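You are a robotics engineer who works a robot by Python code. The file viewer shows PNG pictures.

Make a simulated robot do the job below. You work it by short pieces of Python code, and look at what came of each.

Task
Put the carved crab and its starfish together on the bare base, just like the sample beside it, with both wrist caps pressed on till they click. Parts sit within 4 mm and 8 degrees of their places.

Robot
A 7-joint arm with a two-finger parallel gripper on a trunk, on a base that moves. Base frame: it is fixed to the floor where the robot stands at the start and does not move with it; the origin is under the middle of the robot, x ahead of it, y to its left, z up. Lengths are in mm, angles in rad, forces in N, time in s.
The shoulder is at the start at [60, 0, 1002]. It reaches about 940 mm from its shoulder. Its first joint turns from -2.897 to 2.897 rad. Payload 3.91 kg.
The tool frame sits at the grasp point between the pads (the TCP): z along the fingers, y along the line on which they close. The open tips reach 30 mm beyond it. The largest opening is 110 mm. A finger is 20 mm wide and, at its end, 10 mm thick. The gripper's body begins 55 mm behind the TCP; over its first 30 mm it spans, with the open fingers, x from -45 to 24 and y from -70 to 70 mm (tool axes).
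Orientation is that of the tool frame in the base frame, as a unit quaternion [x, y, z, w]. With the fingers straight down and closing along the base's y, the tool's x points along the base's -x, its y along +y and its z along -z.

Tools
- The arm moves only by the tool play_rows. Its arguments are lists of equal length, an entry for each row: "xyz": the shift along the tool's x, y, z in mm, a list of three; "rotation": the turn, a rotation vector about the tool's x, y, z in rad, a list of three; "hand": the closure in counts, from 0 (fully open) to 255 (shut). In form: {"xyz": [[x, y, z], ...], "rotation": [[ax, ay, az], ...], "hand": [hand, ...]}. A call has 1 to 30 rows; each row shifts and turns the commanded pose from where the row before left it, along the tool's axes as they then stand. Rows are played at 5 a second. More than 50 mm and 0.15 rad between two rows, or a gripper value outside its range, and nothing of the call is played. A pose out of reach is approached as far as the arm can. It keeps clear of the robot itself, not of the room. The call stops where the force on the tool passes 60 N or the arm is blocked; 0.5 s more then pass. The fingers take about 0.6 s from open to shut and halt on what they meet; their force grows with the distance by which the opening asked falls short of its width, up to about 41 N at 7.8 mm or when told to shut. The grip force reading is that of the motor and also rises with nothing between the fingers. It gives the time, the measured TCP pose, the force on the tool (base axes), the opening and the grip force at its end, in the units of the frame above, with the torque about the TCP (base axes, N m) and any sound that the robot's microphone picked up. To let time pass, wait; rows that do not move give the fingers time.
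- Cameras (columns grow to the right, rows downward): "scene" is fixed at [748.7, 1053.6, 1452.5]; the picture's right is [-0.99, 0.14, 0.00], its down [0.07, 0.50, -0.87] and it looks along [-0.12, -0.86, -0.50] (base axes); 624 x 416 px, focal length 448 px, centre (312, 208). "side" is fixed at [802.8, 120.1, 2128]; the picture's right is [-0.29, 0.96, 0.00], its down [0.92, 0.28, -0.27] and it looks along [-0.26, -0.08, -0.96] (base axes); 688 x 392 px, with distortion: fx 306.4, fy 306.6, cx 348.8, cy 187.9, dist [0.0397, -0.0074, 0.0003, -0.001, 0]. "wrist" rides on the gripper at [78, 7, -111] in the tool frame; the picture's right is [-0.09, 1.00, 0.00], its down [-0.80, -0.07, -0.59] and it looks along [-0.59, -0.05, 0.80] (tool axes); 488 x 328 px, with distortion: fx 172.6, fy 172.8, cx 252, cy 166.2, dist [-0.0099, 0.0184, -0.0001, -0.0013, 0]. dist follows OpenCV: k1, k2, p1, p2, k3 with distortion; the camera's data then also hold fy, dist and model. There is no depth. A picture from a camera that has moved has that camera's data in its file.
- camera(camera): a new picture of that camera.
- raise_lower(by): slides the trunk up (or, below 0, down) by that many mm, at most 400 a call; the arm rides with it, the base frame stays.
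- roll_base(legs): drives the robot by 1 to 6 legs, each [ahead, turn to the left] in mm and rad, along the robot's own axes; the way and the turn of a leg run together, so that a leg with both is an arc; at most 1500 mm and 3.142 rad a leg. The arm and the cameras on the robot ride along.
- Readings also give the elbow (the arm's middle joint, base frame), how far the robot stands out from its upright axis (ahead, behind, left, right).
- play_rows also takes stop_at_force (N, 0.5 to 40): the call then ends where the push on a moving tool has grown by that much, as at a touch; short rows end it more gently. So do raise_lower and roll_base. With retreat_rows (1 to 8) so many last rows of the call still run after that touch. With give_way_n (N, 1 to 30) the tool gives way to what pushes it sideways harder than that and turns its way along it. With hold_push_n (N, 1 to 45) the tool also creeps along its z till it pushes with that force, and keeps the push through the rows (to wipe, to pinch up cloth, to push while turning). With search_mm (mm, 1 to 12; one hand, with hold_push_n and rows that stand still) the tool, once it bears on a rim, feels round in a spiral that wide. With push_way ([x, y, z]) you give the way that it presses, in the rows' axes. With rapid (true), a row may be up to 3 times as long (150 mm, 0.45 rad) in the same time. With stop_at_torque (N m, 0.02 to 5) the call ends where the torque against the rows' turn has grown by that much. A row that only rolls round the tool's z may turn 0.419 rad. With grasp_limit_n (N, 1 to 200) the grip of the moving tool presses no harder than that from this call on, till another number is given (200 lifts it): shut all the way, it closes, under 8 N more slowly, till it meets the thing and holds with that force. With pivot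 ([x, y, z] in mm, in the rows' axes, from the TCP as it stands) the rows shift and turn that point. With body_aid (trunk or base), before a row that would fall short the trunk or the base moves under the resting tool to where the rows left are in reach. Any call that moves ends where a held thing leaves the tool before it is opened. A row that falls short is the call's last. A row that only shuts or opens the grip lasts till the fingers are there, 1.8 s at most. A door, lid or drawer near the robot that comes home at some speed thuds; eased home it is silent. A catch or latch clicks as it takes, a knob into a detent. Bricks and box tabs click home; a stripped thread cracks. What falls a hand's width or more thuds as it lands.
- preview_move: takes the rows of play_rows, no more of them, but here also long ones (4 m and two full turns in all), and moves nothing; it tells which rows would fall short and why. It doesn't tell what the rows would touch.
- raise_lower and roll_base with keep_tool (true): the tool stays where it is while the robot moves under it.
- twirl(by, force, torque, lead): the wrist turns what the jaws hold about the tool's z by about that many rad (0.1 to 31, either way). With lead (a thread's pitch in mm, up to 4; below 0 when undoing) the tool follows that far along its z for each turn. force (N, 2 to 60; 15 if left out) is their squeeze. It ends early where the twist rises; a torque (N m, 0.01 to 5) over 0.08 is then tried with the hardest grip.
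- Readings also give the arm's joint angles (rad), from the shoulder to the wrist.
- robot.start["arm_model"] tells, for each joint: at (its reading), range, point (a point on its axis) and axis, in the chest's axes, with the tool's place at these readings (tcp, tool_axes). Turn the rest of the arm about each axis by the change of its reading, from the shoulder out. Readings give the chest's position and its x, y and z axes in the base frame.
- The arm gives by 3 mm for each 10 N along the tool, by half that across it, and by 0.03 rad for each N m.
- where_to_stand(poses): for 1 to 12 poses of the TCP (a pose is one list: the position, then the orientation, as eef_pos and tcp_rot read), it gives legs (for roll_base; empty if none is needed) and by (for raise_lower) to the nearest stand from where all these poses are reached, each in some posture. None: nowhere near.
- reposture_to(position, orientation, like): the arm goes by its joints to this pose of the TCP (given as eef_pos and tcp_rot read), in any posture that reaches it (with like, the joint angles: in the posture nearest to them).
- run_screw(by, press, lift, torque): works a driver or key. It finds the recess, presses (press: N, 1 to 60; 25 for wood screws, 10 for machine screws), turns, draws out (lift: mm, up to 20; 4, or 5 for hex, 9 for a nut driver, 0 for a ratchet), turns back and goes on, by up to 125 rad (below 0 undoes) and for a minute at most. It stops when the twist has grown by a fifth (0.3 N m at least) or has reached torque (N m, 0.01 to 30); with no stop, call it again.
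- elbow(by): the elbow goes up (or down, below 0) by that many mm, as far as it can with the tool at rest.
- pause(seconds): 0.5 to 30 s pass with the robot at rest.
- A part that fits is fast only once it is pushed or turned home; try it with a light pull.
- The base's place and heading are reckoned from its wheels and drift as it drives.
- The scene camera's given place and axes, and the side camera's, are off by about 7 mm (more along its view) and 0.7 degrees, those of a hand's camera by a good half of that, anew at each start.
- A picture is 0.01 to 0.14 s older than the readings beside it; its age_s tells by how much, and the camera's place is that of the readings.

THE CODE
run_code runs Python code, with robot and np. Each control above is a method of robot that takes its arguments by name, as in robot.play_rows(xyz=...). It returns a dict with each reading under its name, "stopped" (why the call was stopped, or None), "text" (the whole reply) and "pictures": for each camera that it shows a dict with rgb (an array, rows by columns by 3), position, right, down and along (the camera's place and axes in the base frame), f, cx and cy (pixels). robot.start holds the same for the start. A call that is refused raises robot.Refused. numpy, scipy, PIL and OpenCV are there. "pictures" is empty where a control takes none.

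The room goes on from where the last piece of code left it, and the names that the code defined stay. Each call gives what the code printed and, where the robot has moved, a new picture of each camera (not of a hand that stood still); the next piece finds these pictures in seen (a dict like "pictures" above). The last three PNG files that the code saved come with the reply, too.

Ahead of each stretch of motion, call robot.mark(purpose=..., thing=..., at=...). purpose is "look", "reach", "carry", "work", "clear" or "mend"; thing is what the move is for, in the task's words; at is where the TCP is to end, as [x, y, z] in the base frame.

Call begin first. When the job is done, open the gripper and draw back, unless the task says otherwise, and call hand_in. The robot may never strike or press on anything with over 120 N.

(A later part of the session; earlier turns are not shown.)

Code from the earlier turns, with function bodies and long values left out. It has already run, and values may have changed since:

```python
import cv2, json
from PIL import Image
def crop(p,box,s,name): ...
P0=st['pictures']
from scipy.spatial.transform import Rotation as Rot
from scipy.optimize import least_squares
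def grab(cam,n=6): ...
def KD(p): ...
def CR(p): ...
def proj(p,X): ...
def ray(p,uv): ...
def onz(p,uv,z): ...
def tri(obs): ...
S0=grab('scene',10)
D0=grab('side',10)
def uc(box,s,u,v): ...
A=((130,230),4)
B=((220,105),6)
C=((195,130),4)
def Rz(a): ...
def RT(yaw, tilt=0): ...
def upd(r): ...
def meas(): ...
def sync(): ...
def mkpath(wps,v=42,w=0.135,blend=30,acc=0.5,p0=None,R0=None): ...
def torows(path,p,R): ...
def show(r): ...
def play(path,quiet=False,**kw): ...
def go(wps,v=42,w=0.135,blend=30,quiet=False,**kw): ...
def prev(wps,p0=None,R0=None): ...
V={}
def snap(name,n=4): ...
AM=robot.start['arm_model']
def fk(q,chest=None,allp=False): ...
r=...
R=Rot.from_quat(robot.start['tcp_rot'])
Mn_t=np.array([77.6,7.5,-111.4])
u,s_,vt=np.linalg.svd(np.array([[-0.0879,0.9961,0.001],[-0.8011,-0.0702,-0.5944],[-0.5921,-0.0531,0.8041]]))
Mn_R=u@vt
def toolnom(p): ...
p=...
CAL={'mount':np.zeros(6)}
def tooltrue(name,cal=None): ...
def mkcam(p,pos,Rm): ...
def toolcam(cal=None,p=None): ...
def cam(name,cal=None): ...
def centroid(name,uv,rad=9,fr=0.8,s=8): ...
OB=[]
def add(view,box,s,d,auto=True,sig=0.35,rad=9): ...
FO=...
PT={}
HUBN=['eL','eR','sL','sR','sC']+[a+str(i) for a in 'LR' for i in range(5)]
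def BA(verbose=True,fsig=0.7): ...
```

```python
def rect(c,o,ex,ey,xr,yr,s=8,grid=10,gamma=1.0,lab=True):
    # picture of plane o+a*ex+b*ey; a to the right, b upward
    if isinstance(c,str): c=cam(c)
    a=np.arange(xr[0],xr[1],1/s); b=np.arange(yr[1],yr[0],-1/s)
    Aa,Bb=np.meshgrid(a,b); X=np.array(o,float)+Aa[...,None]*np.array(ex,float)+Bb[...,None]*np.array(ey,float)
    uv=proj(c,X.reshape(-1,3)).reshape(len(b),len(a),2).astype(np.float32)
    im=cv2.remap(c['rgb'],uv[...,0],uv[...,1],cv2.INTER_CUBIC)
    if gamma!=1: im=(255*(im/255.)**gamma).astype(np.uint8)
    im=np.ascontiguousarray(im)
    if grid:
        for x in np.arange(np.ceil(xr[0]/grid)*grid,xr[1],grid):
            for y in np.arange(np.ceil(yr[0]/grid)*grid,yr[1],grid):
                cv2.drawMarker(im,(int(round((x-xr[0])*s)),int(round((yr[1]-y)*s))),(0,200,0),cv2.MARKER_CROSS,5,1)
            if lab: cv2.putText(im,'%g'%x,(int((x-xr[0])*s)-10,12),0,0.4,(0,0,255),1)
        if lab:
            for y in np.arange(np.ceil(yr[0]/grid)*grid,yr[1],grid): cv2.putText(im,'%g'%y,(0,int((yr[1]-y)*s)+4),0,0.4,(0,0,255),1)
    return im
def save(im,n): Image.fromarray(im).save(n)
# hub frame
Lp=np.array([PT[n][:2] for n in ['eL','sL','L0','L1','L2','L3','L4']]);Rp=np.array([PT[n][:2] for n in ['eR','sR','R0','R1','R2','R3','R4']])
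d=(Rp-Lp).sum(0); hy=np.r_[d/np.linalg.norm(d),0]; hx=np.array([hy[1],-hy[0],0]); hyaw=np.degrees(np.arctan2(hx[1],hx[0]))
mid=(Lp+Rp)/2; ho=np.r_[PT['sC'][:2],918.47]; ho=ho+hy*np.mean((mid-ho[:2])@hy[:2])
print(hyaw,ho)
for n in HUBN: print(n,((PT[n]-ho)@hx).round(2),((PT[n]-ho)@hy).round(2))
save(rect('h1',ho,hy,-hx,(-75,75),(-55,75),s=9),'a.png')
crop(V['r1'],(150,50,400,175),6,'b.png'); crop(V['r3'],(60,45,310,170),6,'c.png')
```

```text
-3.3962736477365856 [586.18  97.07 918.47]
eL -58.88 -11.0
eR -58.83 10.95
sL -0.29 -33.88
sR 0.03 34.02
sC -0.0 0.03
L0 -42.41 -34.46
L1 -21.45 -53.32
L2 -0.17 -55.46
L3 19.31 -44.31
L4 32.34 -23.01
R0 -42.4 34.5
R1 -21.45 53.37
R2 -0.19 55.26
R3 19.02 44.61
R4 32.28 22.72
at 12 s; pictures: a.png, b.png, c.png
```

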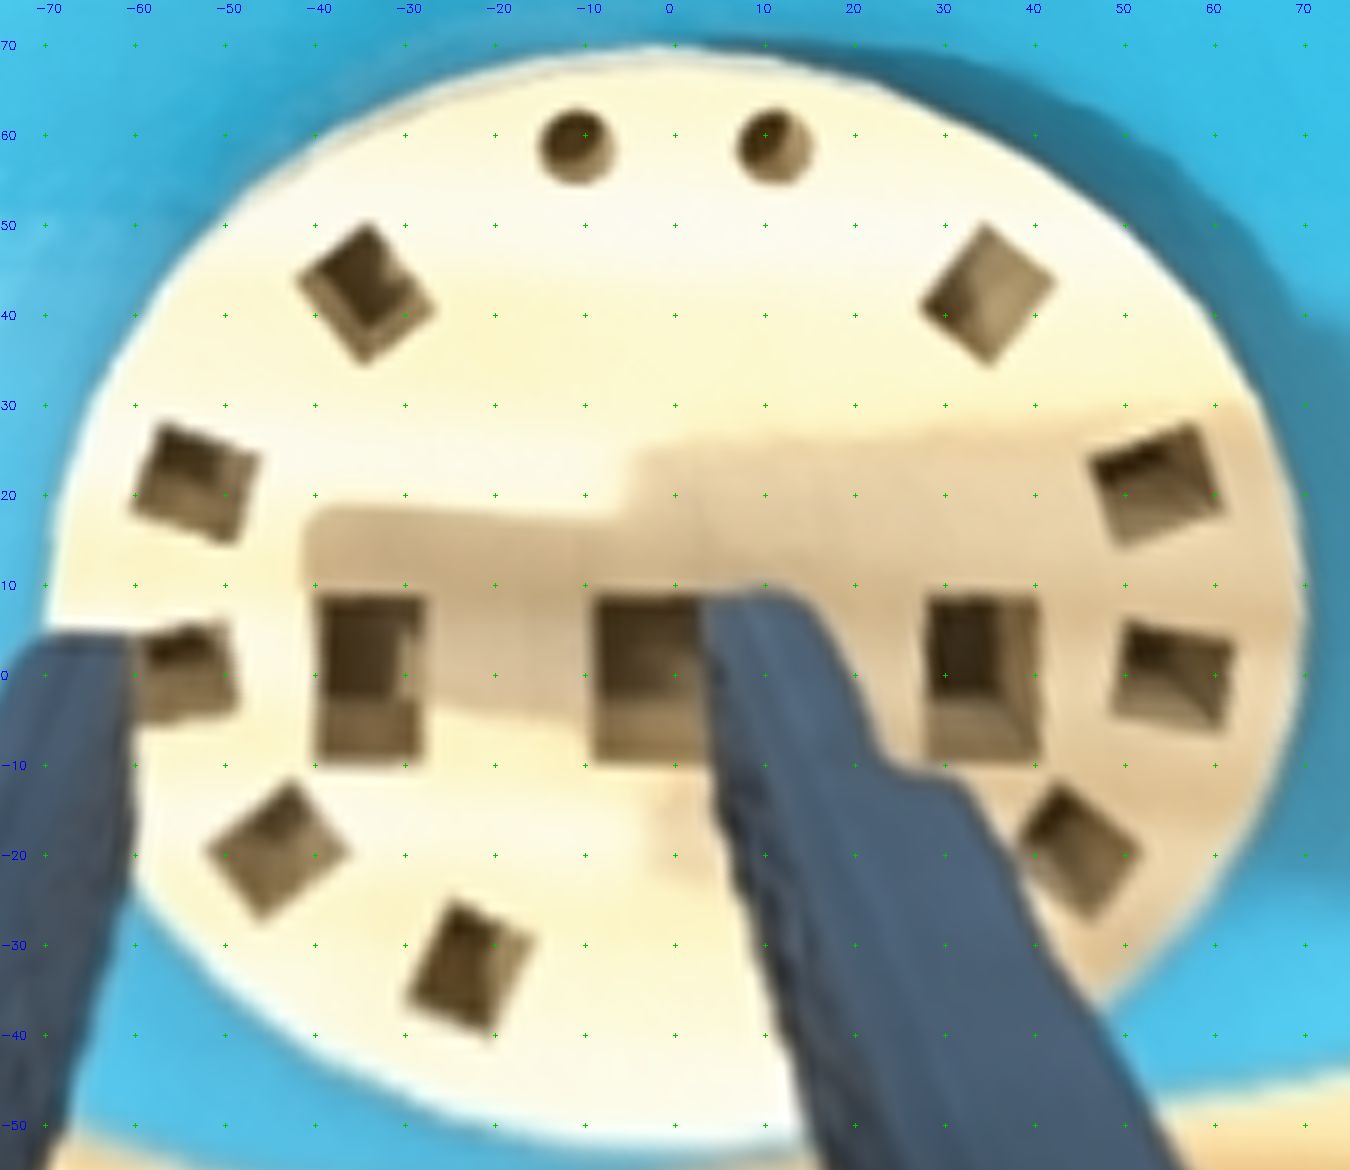

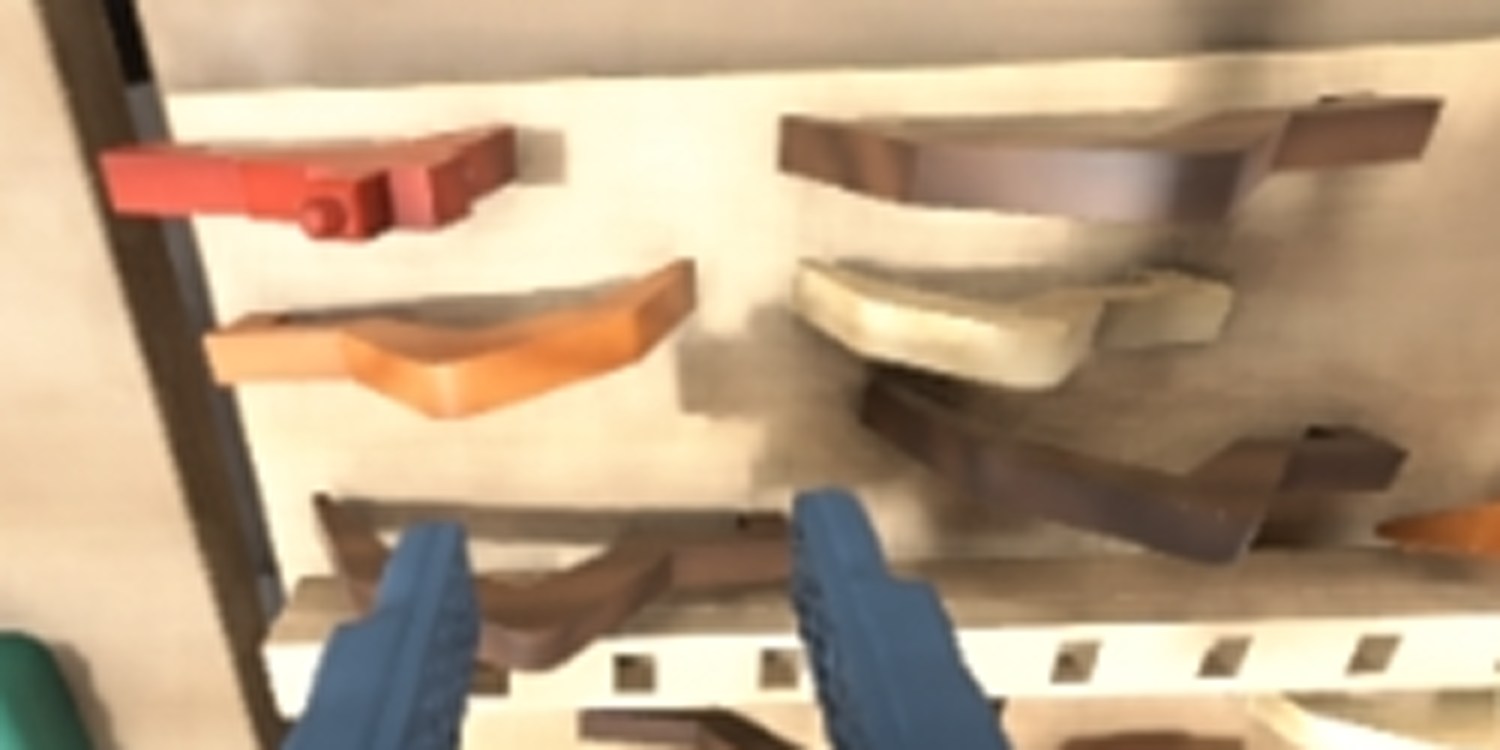

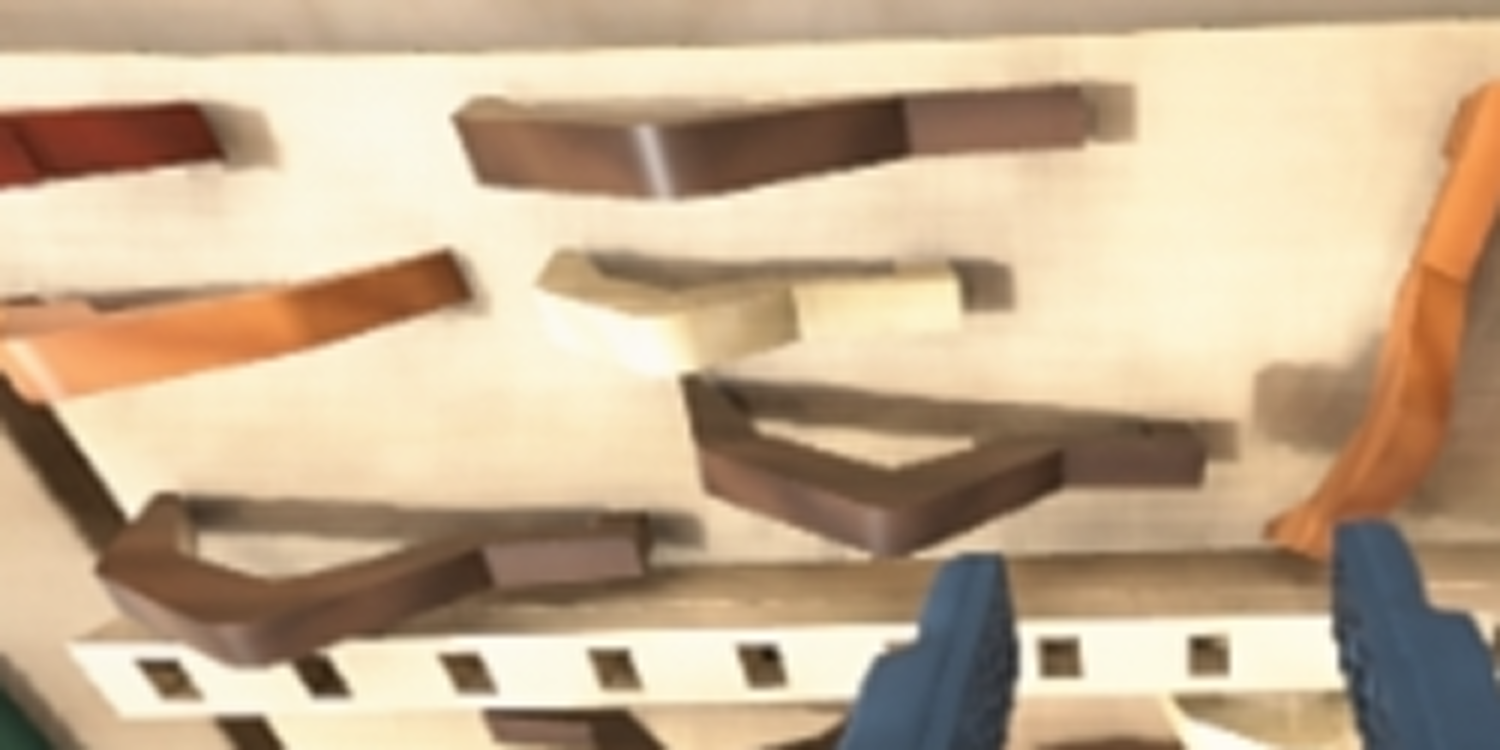

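```python
def edgeobs(c,P,T,rng=2.0,pol=0,step=0.125):
    # P: 3D points, T: tangents. returns found uv, normals, strength
    uv=proj(c,P); t=proj(c,P+0.1*T)-uv; t/=np.linalg.norm(t,axis=1)[:,None]+1e-12; n=np.c_[t[:,1],-t[:,0]]
    o=np.arange(-rng-.5,rng+.5+1e-6,step); S=(uv[:,None]+o[None,:,None]*n[:,None]).astype(np.float32)
    im=c['rgb'].astype(np.float32)
    val=np.mean([cv2.remap(im,S[...,0]+np.float32(k)*t[:,None,0].astype(np.float32),S[...,1]+np.float32(k)*t[:,None,1].astype(np.float32),cv2.INTER_CUBIC) for k in(-.5,0,.5)],0)
    h=int(.5/step); g=val[:,2*h:]-val[:,:-2*h]; oo=o[h:-h]
    gm=np.linalg.norm(g,axis=2) if pol==0 else np.maximum(0,pol*g.sum(2)/1.73)
    i=np.argmax(gm*np.exp(-.5*(oo/(rng*1.2))**2),1); off=[]
    for k,j in enumerate(i):
        lo,hi=max(0,j-6),min(len(oo),j+7); w=np.maximum(0,gm[k,lo:hi]-.6*gm[k,j]); off.append((w*oo[lo:hi]).sum()/(w.sum()+1e-9))
    off=np.array(off); return uv+off[:,None]*n,n,gm[np.arange(len(i)),i]
def segs2pts(segs,ns):
    P=[];T=[]
    for (a,b),n in zip(segs,ns):
        f=np.linspace(.2,.8,n)[:,None] if n>1 else np.array([[.5]]); P.append(a+f*(b-a)); T.append(np.tile((b-a)/(np.linalg.norm(b-a)+1e-9),(n,1)))
    return np.vstack(P),np.vstack(T)
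def fitrect(view,c0,ang,l,w,z,rng=1.5):
    c=cam(view) if isinstance(view,str) else view; x=np.array([c0[0],c0[1],ang,l,w],float)
    def S(x):
        a=np.radians(x[2]); e=np.array([np.cos(a),np.sin(a),0]); f=np.array([-e[1],e[0],0]); o=np.array([x[0],x[1],z])
        q=[o+e*x[3]/2*i+f*x[4]/2*j for i,j in((1,1),(-1,1),(-1,-1),(1,-1))]
        return segs2pts([(q[i],q[(i+1)%4]) for i in range(4)],[7]*4)
    for it in range(4):
        uv,n,g=edgeobs(c,*S(x),rng=rng)
        s=least_squares(lambda x:((proj(c,S(x)[0])-uv)*n).sum(1),x,loss='soft_l1',f_scale=.2); x=s.x
    return x,np.sqrt(np.mean(s.fun**2))
A0={0:40,1:72,2:99,3:128,4:158}
for n in ['L0','R0','L1','R1','R2','L3','R3','L4','sL','sR']:
    sg=1 if n[0]=='L' else -1
    x,e=fitrect('h1',PT[n],*( (hyaw+180+sg*A0[int(n[1])],12,10.5) if n[0]!='s' else (hyaw+180,19,12.5)),918.47)
    o=np.r_[x[:2],918.47]-ho; print(n,round(o@hx,2),round(o@hy,2),'ang %.1f'%(sg*(x[2]-hyaw-180)),x[3:],round(e,2))
for n in ['b3','b5','b6','b7']: print(n,fitrect('r2',PT[n],hyaw,12,10.5,902.34))
cs,cd=cam('scene'),cam('side')
e1=tri([(cs,uc(*A,512,305)),(cd,uc((385,230),9,599,570))]); e2=tri([(cs,uc(*A,455,309)),(cd,uc((385,230),9,586,626))]); print(e1,e2)
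print('pin in hub',(PT['pin']-ho)@hx,(PT['pin']-ho)@hy)
crop(S0,(150,245,360,375),7,'a.png')
```

```text
L0 -42.2 -34.4 ang 38.0 [12.51 10.57] 0.06
R0 -42.25 34.66 ang 38.5 [12.21 10.52] 0.06
L1 -21.25 -53.27 ang 71.4 [12.15 10.53] 0.11
R1 -21.03 53.4 ang 71.7 [12.85 10.5 ] 0.09
R2 0.4 55.29 ang 100.2 [12.65 10.7 ] 0.09
L3 19.56 -44.21 ang 127.9 [12.5  10.36] 0.03
R3 19.85 44.24 ang 125.8 [12.45 10.79] 0.27
L4 32.66 -22.87 ang 154.6 [12.27 10.25] 0.07
sL 0.55 -33.88 ang 1.4 [18.98 11.95] 0.1
sR 0.45 34.13 ang 0.2 [18.76 12.86] 0.1
b3 (array([ 584.13, -272.26,   -2.91,   12.8 ,   10.81]), np.float64(0.08961267562825243))
b5 (array([ 579.15, -348.18,   -4.57,   12.6 ,   10.87]), np.float64(0.08232885030865417))
b6 (array([ 577.1 , -386.26,   -1.74,   12.9 ,   10.42]), np.float64(0.0877025326376061))
b7 (array([ 574.91, -424.3 ,   -3.64,   13.09,   10.79]), np.float64(0.11889243608890157))
(array([768.18, 505.18, 956.53]), [array([ 0.3, -0. ]), array([-0. ,  0.1])]) (array([790.52, 504.41, 956.55]), [array([ 0.4, -0. ]), array([-0. ,  0.2])])
pin in hub -119.73571549912133 -128.11657614737075
at 12 s; pictures: a.png
```

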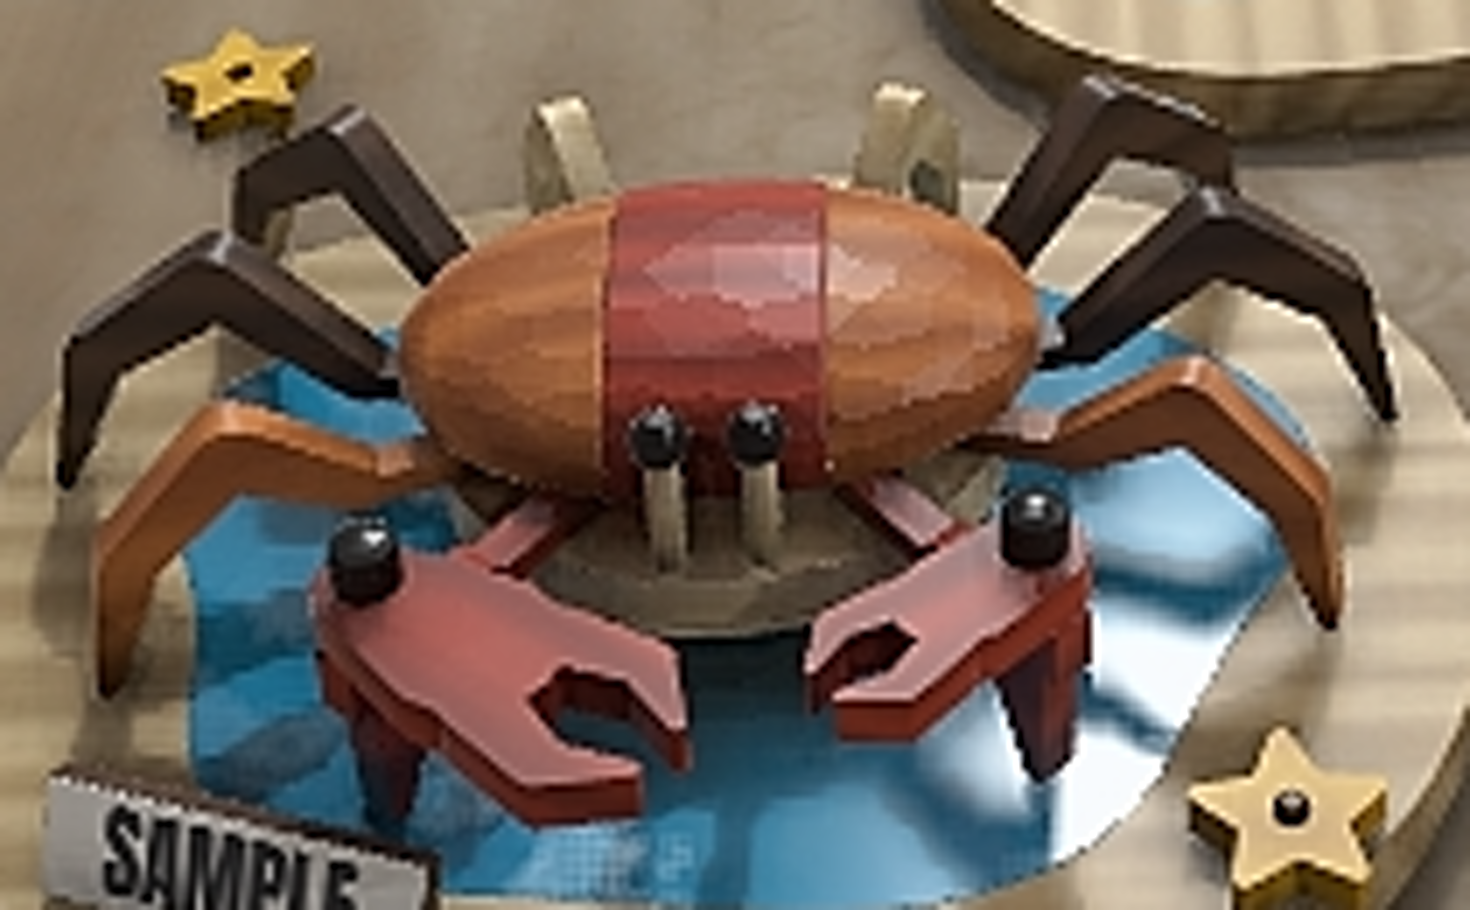

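```python
HOLE={}
for i,(a,b,ang) in enumerate([(-42.25,34.5,38),(-21.2,53.35,72),(0.3,55.3,100),(19.6,44.25,128),(32.65,22.85,155)]):
    HOLE['L%d'%i]=(ho+hx*a-hy*b,hyaw+180+ang); HOLE['R%d'%i]=(ho+hx*a+hy*b,hyaw+180-ang)
print(prev([([735,385,1020],RT(55,8))]))
robot.mark(purpose='look',thing='sample',at=[735,385,1020])
go([([610,150,1030],RT(15,2),90),([735,385,1020],RT(55,8),0)],blend=70); p=snap('s1'); crop(p,(60,0,440,200),4,'a.png')
```

```text
every row is in reach
t 14.3 pos [ 733.4  385.7 1020.6] err [-1.6  0.7  0.6] rerr(deg) [-0.27  0.23 -0.07] F [-0.5, 0.3, -0.7] T [0.0, -0.02, 0.03] open 108.1 gf 0.0 stop None
    ["joints allow a turn about the tool's z of: [3.316, -3.142]"]
at 14 s; pictures: scene, wrist, side, a.png
```

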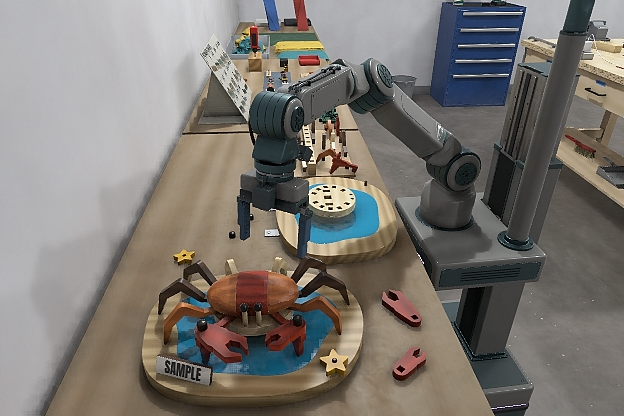

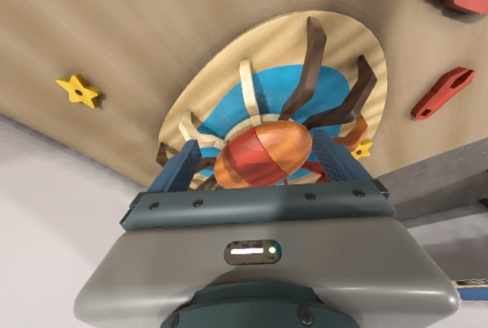

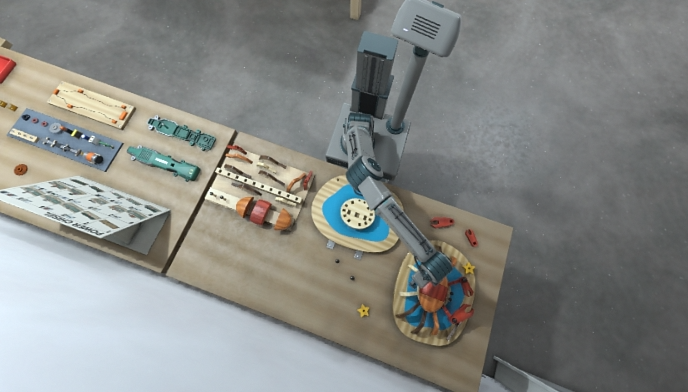

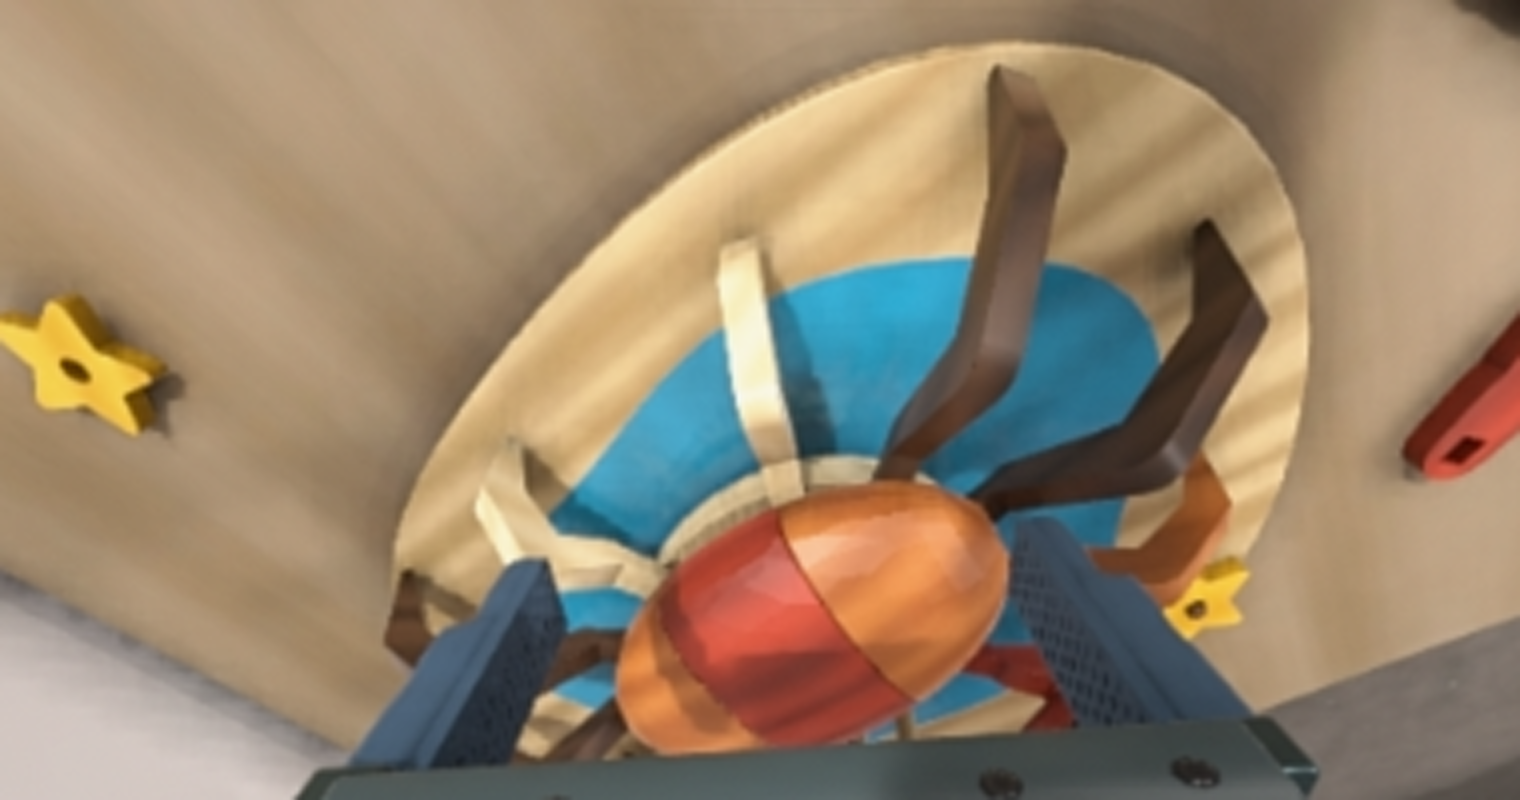

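```python
def reg(name):
    p=V[name]; p['np'],p['nR']=toolnom(p)
reg('s1')
add('s1',(60,0),4,{'star':(74,369),'sstar':(1197,611),'claw1h':(1465,449)},auto=False,sig=.5)
BA()
cs,cd=cam('scene'),cam('side')
e1=tri([(cs,uc(*A,512,305)),(cd,uc((385,230),9,599,570))])[0]; e2=tri([(cs,uc(*A,455,309)),(cd,uc((385,230),9,586,626))])[0]
def hubframe():
    global ho,hx,hy,hyaw
    loc={'eL':(-58.7,-11),'eR':(-58.7,11),'sL':(0.2,-34),'sR':(.2,34),'sC':(.2,0)}
    for i,(a,b) in enumerate([(-42.3,34.5),(-21.3,53.35),(0.1,55.3),(19.4,44.3),(32.5,22.85)]): loc['L%d'%i]=(a,-b);loc['R%d'%i]=(a,b)
    s=least_squares(lambda x:np.concatenate([Rz(x[2]).apply([*v,0])[:2]+x[:2]-PT[k][:2] for k,v in loc.items()]),[586,97,-3.4]).x
    hyaw=s[2]; ho=np.r_[s[:2],np.mean([PT[k][2] for k in loc])]; hx=Rz(hyaw).apply([1,0,0]); hy=Rz(hyaw).apply([0,1,0])
    for i,(a,b,ang) in enumerate(HL):
        HOLE['L%d'%i]=(ho+hx*a-hy*b,hyaw+180+ang); HOLE['R%d'%i]=(ho+hx*a+hy*b,hyaw+180-ang)
    print('hub',ho,hyaw)
HL=[(-42.25,34.5,38),(-21.2,53.35,72),(0.3,55.3,100),(19.6,44.25,128),(32.65,22.85,155)]
hubframe()
pl=np.array([(PT['pin']-ho)@hx,(PT['pin']-ho)@hy,0])
s=least_squares(lambda x:np.concatenate([(Rz(x[2]).apply(a)[:2]+x[:2]-b[:2]) for a,b in [(pl,PT['sstar']),([-58.7,-11,0],e1),([-58.7,11,0],e2),([x[3],-x[4],0],PT['scapL']),([x[3],x[4],0],PT['scapR'])]]),[776,446,-93,-90,73])
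print(s.x,s.fun); so=np.r_[s.x[:2],ho[2]]; syaw=s.x[2]
def shole(n):
    a,b,ang=HL[int(n[1])]; sg=-1 if n[0]=='L' else 1
    return so+Rz(syaw).apply([a,sg*b,0]),syaw+180-sg*ang
ims=[]
for n in ['L1','R1','L2','R2','L3','R3']:
    o,a=shole(n); e=Rz(a).apply([1,0,0]); f=Rz(a).apply([0,1,0]); f=f*np.sign(f@(cs['position']-o))
    ims.append(rect(cs,o+f*6,e,[0,0,1],(-10,140),(-50,55),s=5,gamma=.6))
save(np.vstack([np.hstack(ims[i:i+2]) for i in (0,2,4)]),'a.png')
ims=[]
for n in ['L2','L3','R4','L1']:
    o,a=shole(n); e=Rz(a).apply([1,0,0]); f=Rz(a).apply([0,1,0]); f=f*np.sign(f@(cam('s1')['position']-o))
    ims.append(rect('s1',o+f*6,e,[0,0,1],(-10,140),(-50,55),s=5,gamma=.7))
save(np.vstack([np.hstack(ims[i:i+2]) for i in (0,2)]),'b.png')
```

```text
mount [ 1.98 -1.86 -3.83  0.27  0.25  0.17] +- [0.76 0.39 0.85 0.09 0.24 0.09]
h1 [ 0.1   0.47 -0.15  0.05 -0.   -0.02] +- 
r1 [ 0.1  -0.   -0.14 -0.03  0.    0.02] +- 
r2 [-0.16 -0.17  0.04 -0.01  0.02 -0.05] +- 
r3 [ 0.14  0.    0.22 -0.04 -0.02  0.01] +- 
s1 [-0.25 -0.24  0.02 -0.02  0.02  0.05] +- 
scene [11.99 -0.38 -2.75  0.18 -0.   -0.07] +- 
side [ 3.49 -2.36  5.05  0.8  -0.56 -0.18] +- 
r2 rms 0.13; r1 rms 0.21; r3 rms 0.15; h1 rms 0.14; side rms 2.95; scene rms 4.09; s1 rms 0.56; fing rms 0.68; 
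[[-0.3, -0.6], [-0.3, 0.0], [0.8, -0.6], [-0.3, 0.1], [-0.4, -0.4], [0.0, 1.2], [0.1, -0.2], [-0.4, 2.0]]
hub [586.67  97.78 917.37] -3.4658687981955256
[778.84 448.59 -93.06 -90.51  73.05] [-0.45  0.22  0.3   0.06 -0.15 -0.27  0.15 -0.08  0.15  0.07]
at 14 s; pictures: a.png, b.png
```

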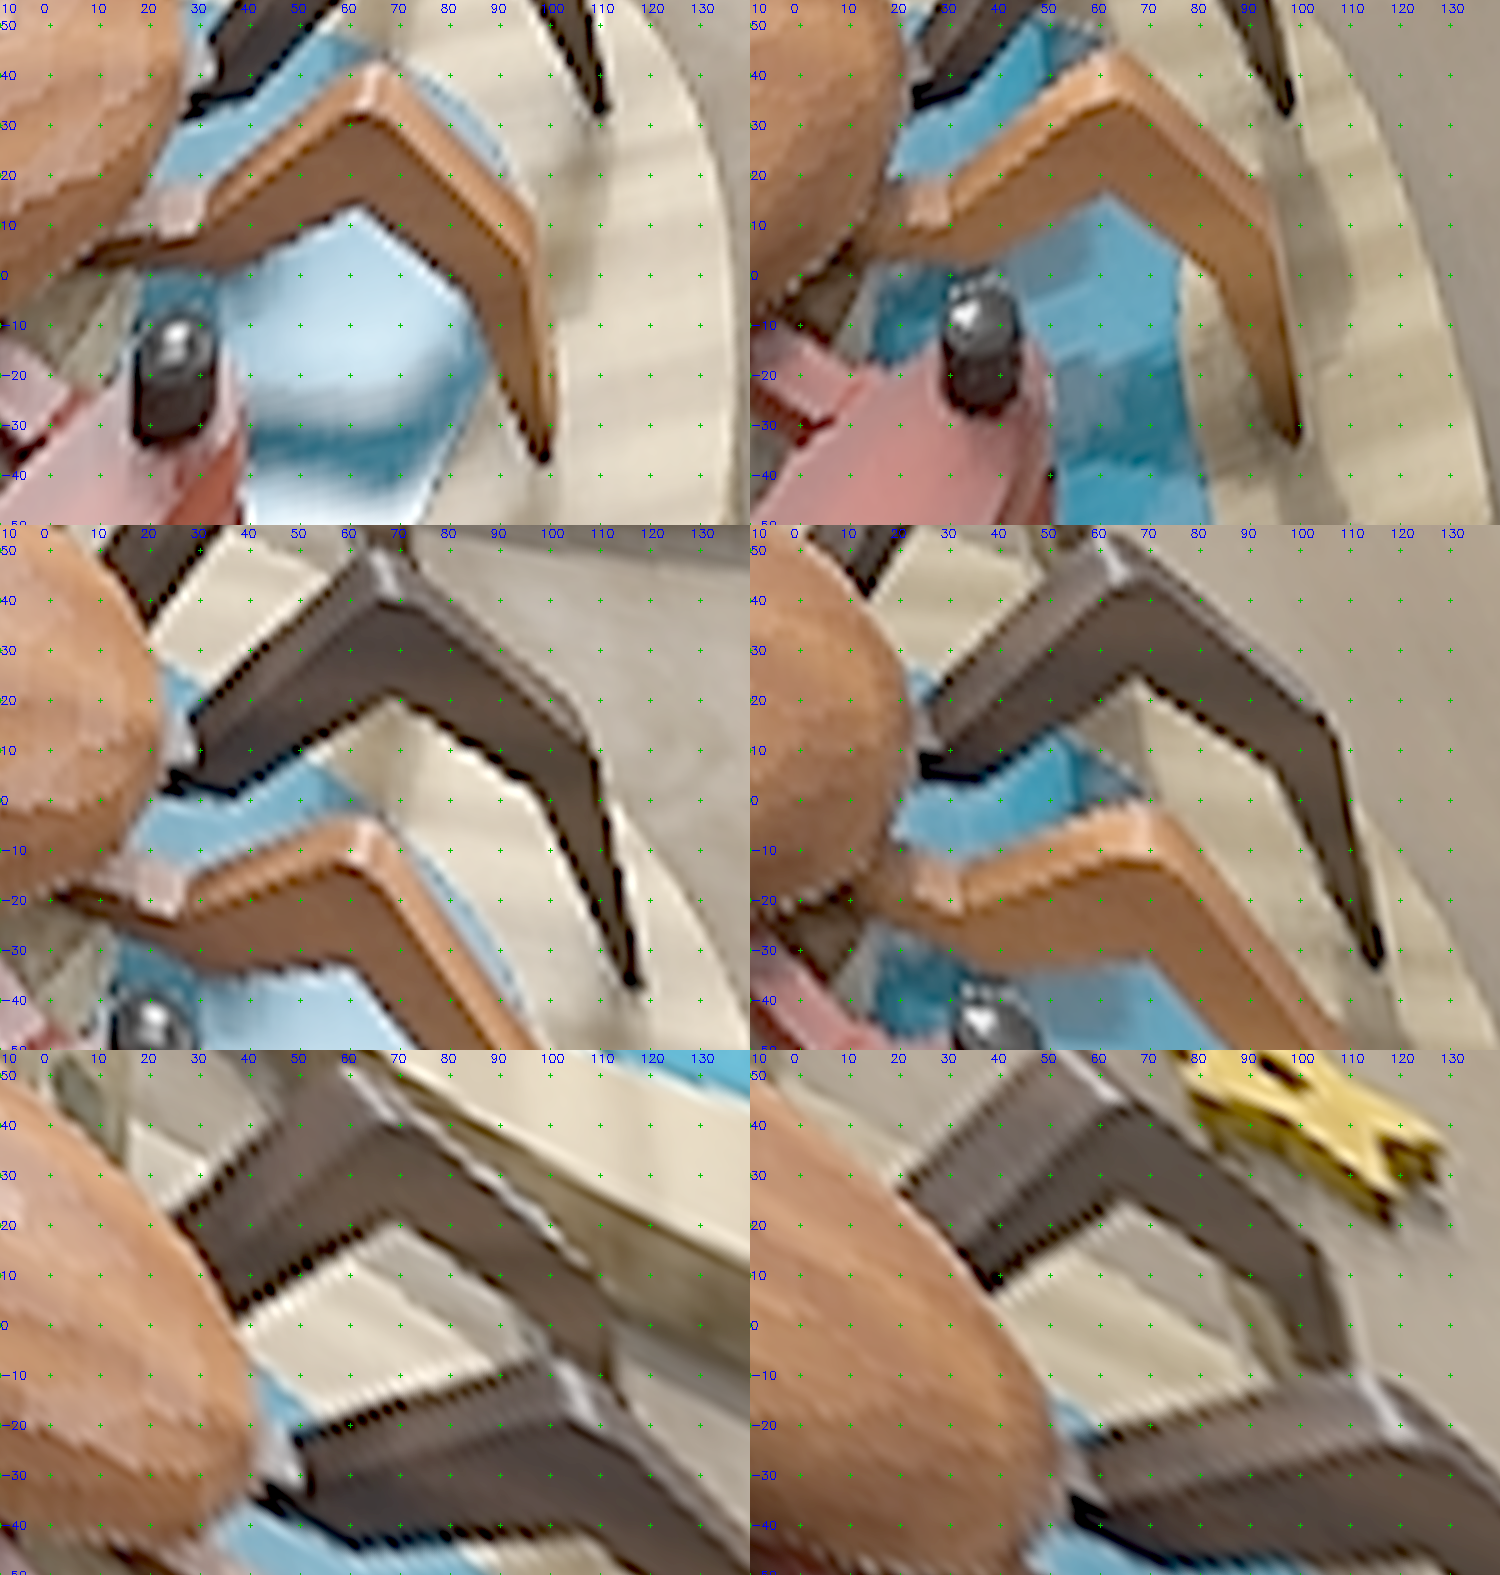

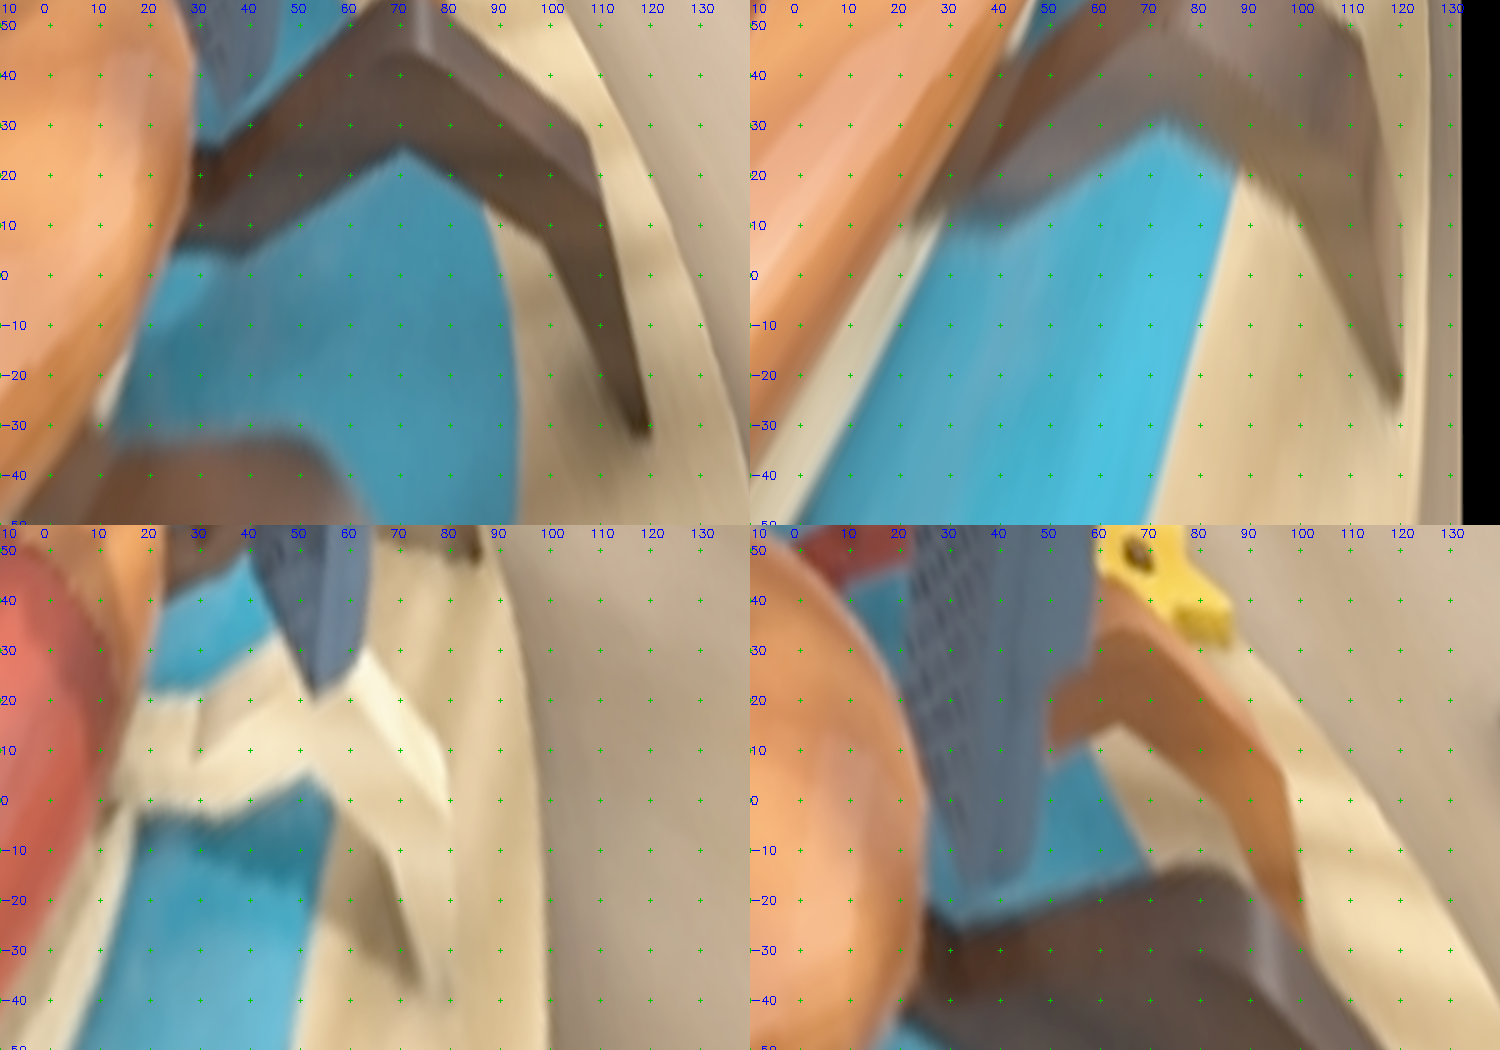

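```python
OB[:]=[(o[0],'claw2h',o[2],o[3]) if (o[0]=='s1' and o[1]=='claw1h') else o for o in OB]
PT.pop('claw1h');PT.pop('claw2h')
BA(); hubframe()
def sampleframe():
    global so,syaw,cs,cd
    cs,cd=cam('scene'),cam('side')
    e1=tri([(cs,uc(*A,512,305)),(cd,uc((385,230),9,599,570))])[0]; e2=tri([(cs,uc(*A,455,309)),(cd,uc((385,230),9,586,626))])[0]
    pl=np.array([(PT['pin']-ho)@hx,(PT['pin']-ho)@hy,0])
    s=least_squares(lambda x:np.concatenate([(Rz(x[2]).apply(a)[:2]+x[:2]-b[:2]) for a,b in [(pl,PT['sstar']),([-58.7,-11,0],e1),([-58.7,11,0],e2),([x[3],-x[4],0],PT['scapL']),([x[3],x[4],0],PT['scapR'])]]),[776,446,-93,-90,73])
    print(s.x,s.fun,e1,e2); so=np.r_[s.x[:2],ho[2]]; syaw=s.x[2]
sampleframe()
ims=[]
for v,n in [('scene','L1'),('scene','R1'),('scene','L2'),('scene','R2'),('s1','L2'),('s1','L3')]:
    o,a=shole(n); e=Rz(a).apply([1,0,0]); f=Rz(a).apply([0,1,0]); f=f*np.sign(f@(cam(v)['position']-o))
    ims.append(rect(v,o+f*5.5,e,[0,0,1],(-10,140),(-50,55),s=5,gamma=.6))
save(np.vstack([np.hstack(ims[i:i+2]) for i in (0,2,4)]),'a.png')
for n in ['star','sstar','pin','claw1h','claw2h','cap1','cap2','bdA','b0','br1','br2']: print(n,PT[n])
```

```text
mount [ 2.01 -1.85 -3.56  0.31  0.19  0.16] +- [0.75 0.39 0.84 0.09 0.23 0.09]
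h1 [-0.16  0.19 -0.11  0.04  0.01 -0.01] +- 
r1 [ 0.13  0.05 -0.1  -0.02 -0.    0.03] +- 
r2 [-0.18 -0.09  0.13  0.01  0.03 -0.02] +- 
r3 [ 0.17 -0.07  0.15 -0.04 -0.02  0.02] +- 
s1 [-0.01 -0.06 -0.09 -0.01 -0.01 -0.02] +- 
scene [ 8.22 -4.29 -0.08  0.33  0.01  0.08] +- 
side [ 1.17  1.1   1.62  0.63 -0.58  0.01] +- 
r2 rms 0.14; r1 rms 0.21; r3 rms 0.15; h1 rms 0.14; side rms 0.11; scene rms 0.10; s1 rms 0.12; fing rms 0.68; 
[[-0.2, -0.6], [-0.2, 0.0], [0.8, -0.7], [-0.2, 0.1], [-0.4, -0.5], [0.0, 1.1], [0.3, -0.3], [-0.3, 2.0]]
hub [585.81  97.17 918.83] -3.3917771389424516
[776.13 446.67 -93.16 -90.15  72.95] [-0.72 -0.11  0.36  0.29 -0.02 -0.16  0.21  0.3   0.18 -0.33] [768.03 505.59 957.46] [790.38 504.83 957.48]
star [924.84 226.08 870.02]
sstar [655.67 573.13 895.87]
pin [458.98 -23.52 893.79]
claw1h [489.18 477.25 871.14]
claw2h [549.39 585.35 870.28]
cap1 [778.13  73.39 864.31]
cap2 [822.95 149.85 865.31]
bdA [ 439.16 -515.76  863.2 ]
b0 [ 590.49 -158.21  902.39]
br1 [728.49  28.6  860.33]
br2 [735.68 146.96 860.31]
at 14 s; pictures: a.png
```

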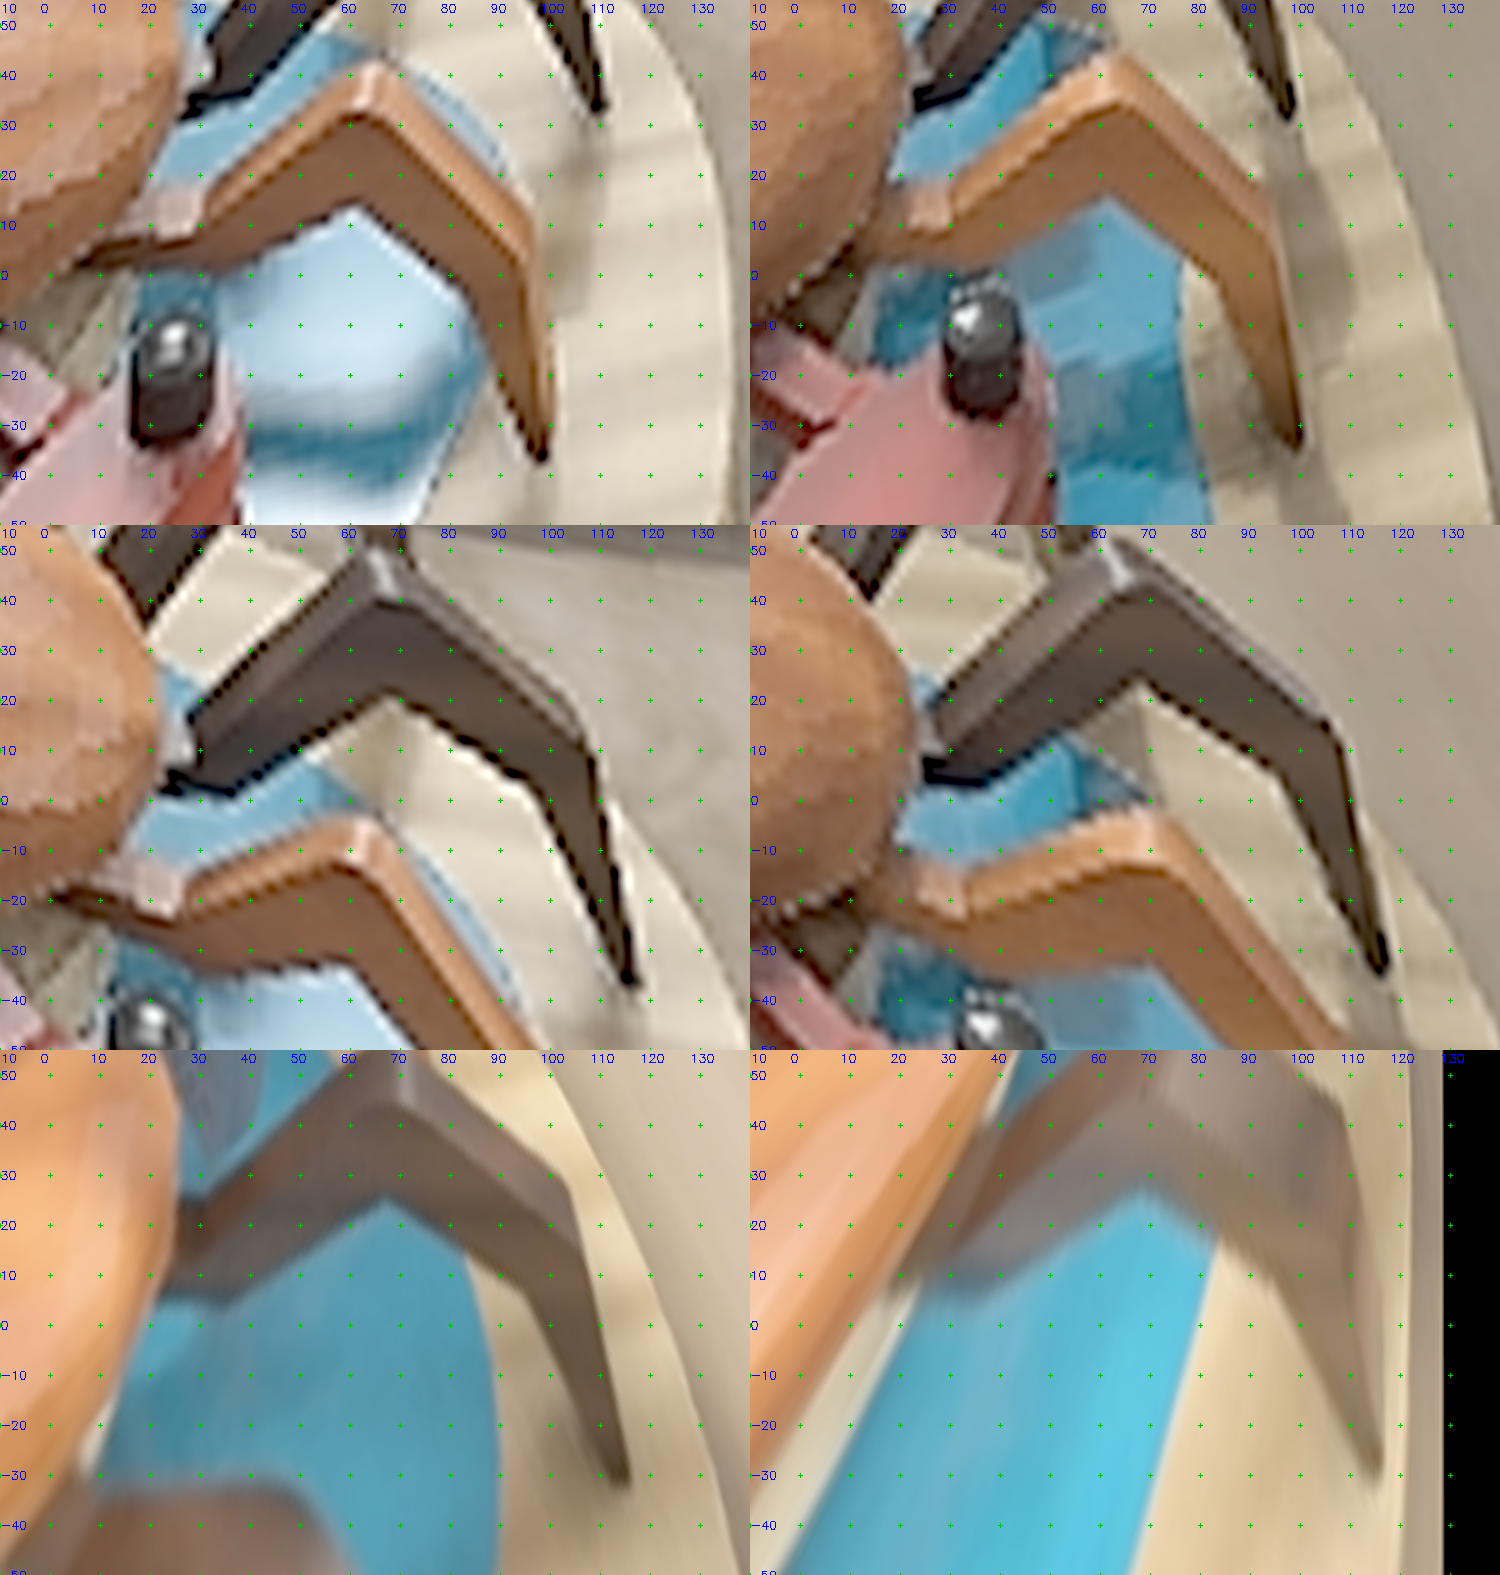

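```python
c1,c2,c3,ch=cam('r1'),cam('r2'),cam('r3'),cam('h1')
k3=lambda u,v:(c3,uc((60,45),6,u,v)); k1=lambda u,v:(c1,uc((150,50),6,u,v)); k2=lambda u,v:(c2,uc((100,0),4,u,v)); k3b=lambda u,v:(c3,uc((20,0),4,u,v)); kh=lambda u,v:(ch,uc((0,0),5,u,v))
for n,o in [('D1e',[k3(1085,115),k1(1432,127)]),('D1c',[k3(907,125),k1(1280,140)]),('D1k',[k3(655,160),k1(1205,185)]),('P1e',[k3(958,288),k1(1228,310)]),('P1c',[k3(797,314),k1(1098,325)]),
 ('D2e',[k3(1203,462),k1(1395,470),k2(1140,106)]),('D2c',[k3(1062,468),k1(1285,470),k2(1035,95)]),('D3e',[k3(643,555),k2(603,219)]),('D3c',[k3(490,567),k2(483,218)]),('D4e',[k2(431,410),k3b(488,665)]),
 ('O1e',[k1(212,360),k3b(103,405)]),('A2e',[k3b(1258,158),kh(25,38)]),('A2c',[k3b(1252,294),kh(135,275)]),('A2top',[k3b(1288,410),kh(15,437)]),('A2foot',[k3b(1186,435),kh(470,505)]),('O2foot',[k3b(1010,534),k2(1122,222)])]:
    print(n,*tri(o))
crop(V['r3'],(250,30,370,150),10,'a.png'); crop(V['h1'],(0,0,110,140),10,'b.png'); crop(S0,(310,135,365,178),22,'c.png')
```

```text
D1e [ 467.72 -251.31  883.18] [array([ 0. , -0.1]), array([-0.1,  0.1])]
D1c [ 465.45 -285.76  891.33] [array([-0. , -0.2]), array([-0.1,  0.2])]
D1k [ 463.24 -319.13  932.54] [array([-0. , -0.2]), array([-0. ,  0.2])]
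P1e [ 498.99 -283.65  884.5 ] [array([0., 1.]), array([ 0.3, -1. ])]
P1c [ 497.55 -316.62  894.78] [array([-0., -0.]), array([-0.,  0.])]
D2e [ 543.53 -232.23  883.63] [array([0.1, 0.5]), array([ 0.1, -0.3]), array([-0.1, -0.3])]
D2c [ 537.69 -265.04  892.59] [array([ 0.4, -0. ]), array([-0.2,  0.5]), array([-0.2, -0.9])]
D3e [ 554.8  -378.49  882.77] [array([-0.2, -0.1]), array([0.2, 0.2])]
D3c [ 550.76 -412.43  891.83] [array([-0., -0.]), array([0., 0.])]
D4e [ 603.68 -442.15  884.09] [array([0.2, 0.2]), array([-0.2, -0.1])]
O1e [ 490.16 -515.45  884.18] [array([-0. , -0.3]), array([0.1, 0.3])]
A2e [ 454.37 -142.88  882.96] [array([-0.1,  0.3]), array([-0.3, -0.4])]
A2c [ 486.36 -143.41  896.27] [array([-0.1,  0.3]), array([-0.2, -0.4])]
A2top [ 508.55 -143.31  933.41] [array([ 0.1, -0.3]), array([0.2, 0.3])]
A2foot [ 538.49 -144.97  858.99] [array([ 0.1, -0.5]), array([0.2, 0.6])]
O2foot [ 572.72 -213.8   862.38] [array([-0.1, -0.1]), array([0.1, 0.2])]
at 14 s; pictures: a.png, b.png, c.png
```

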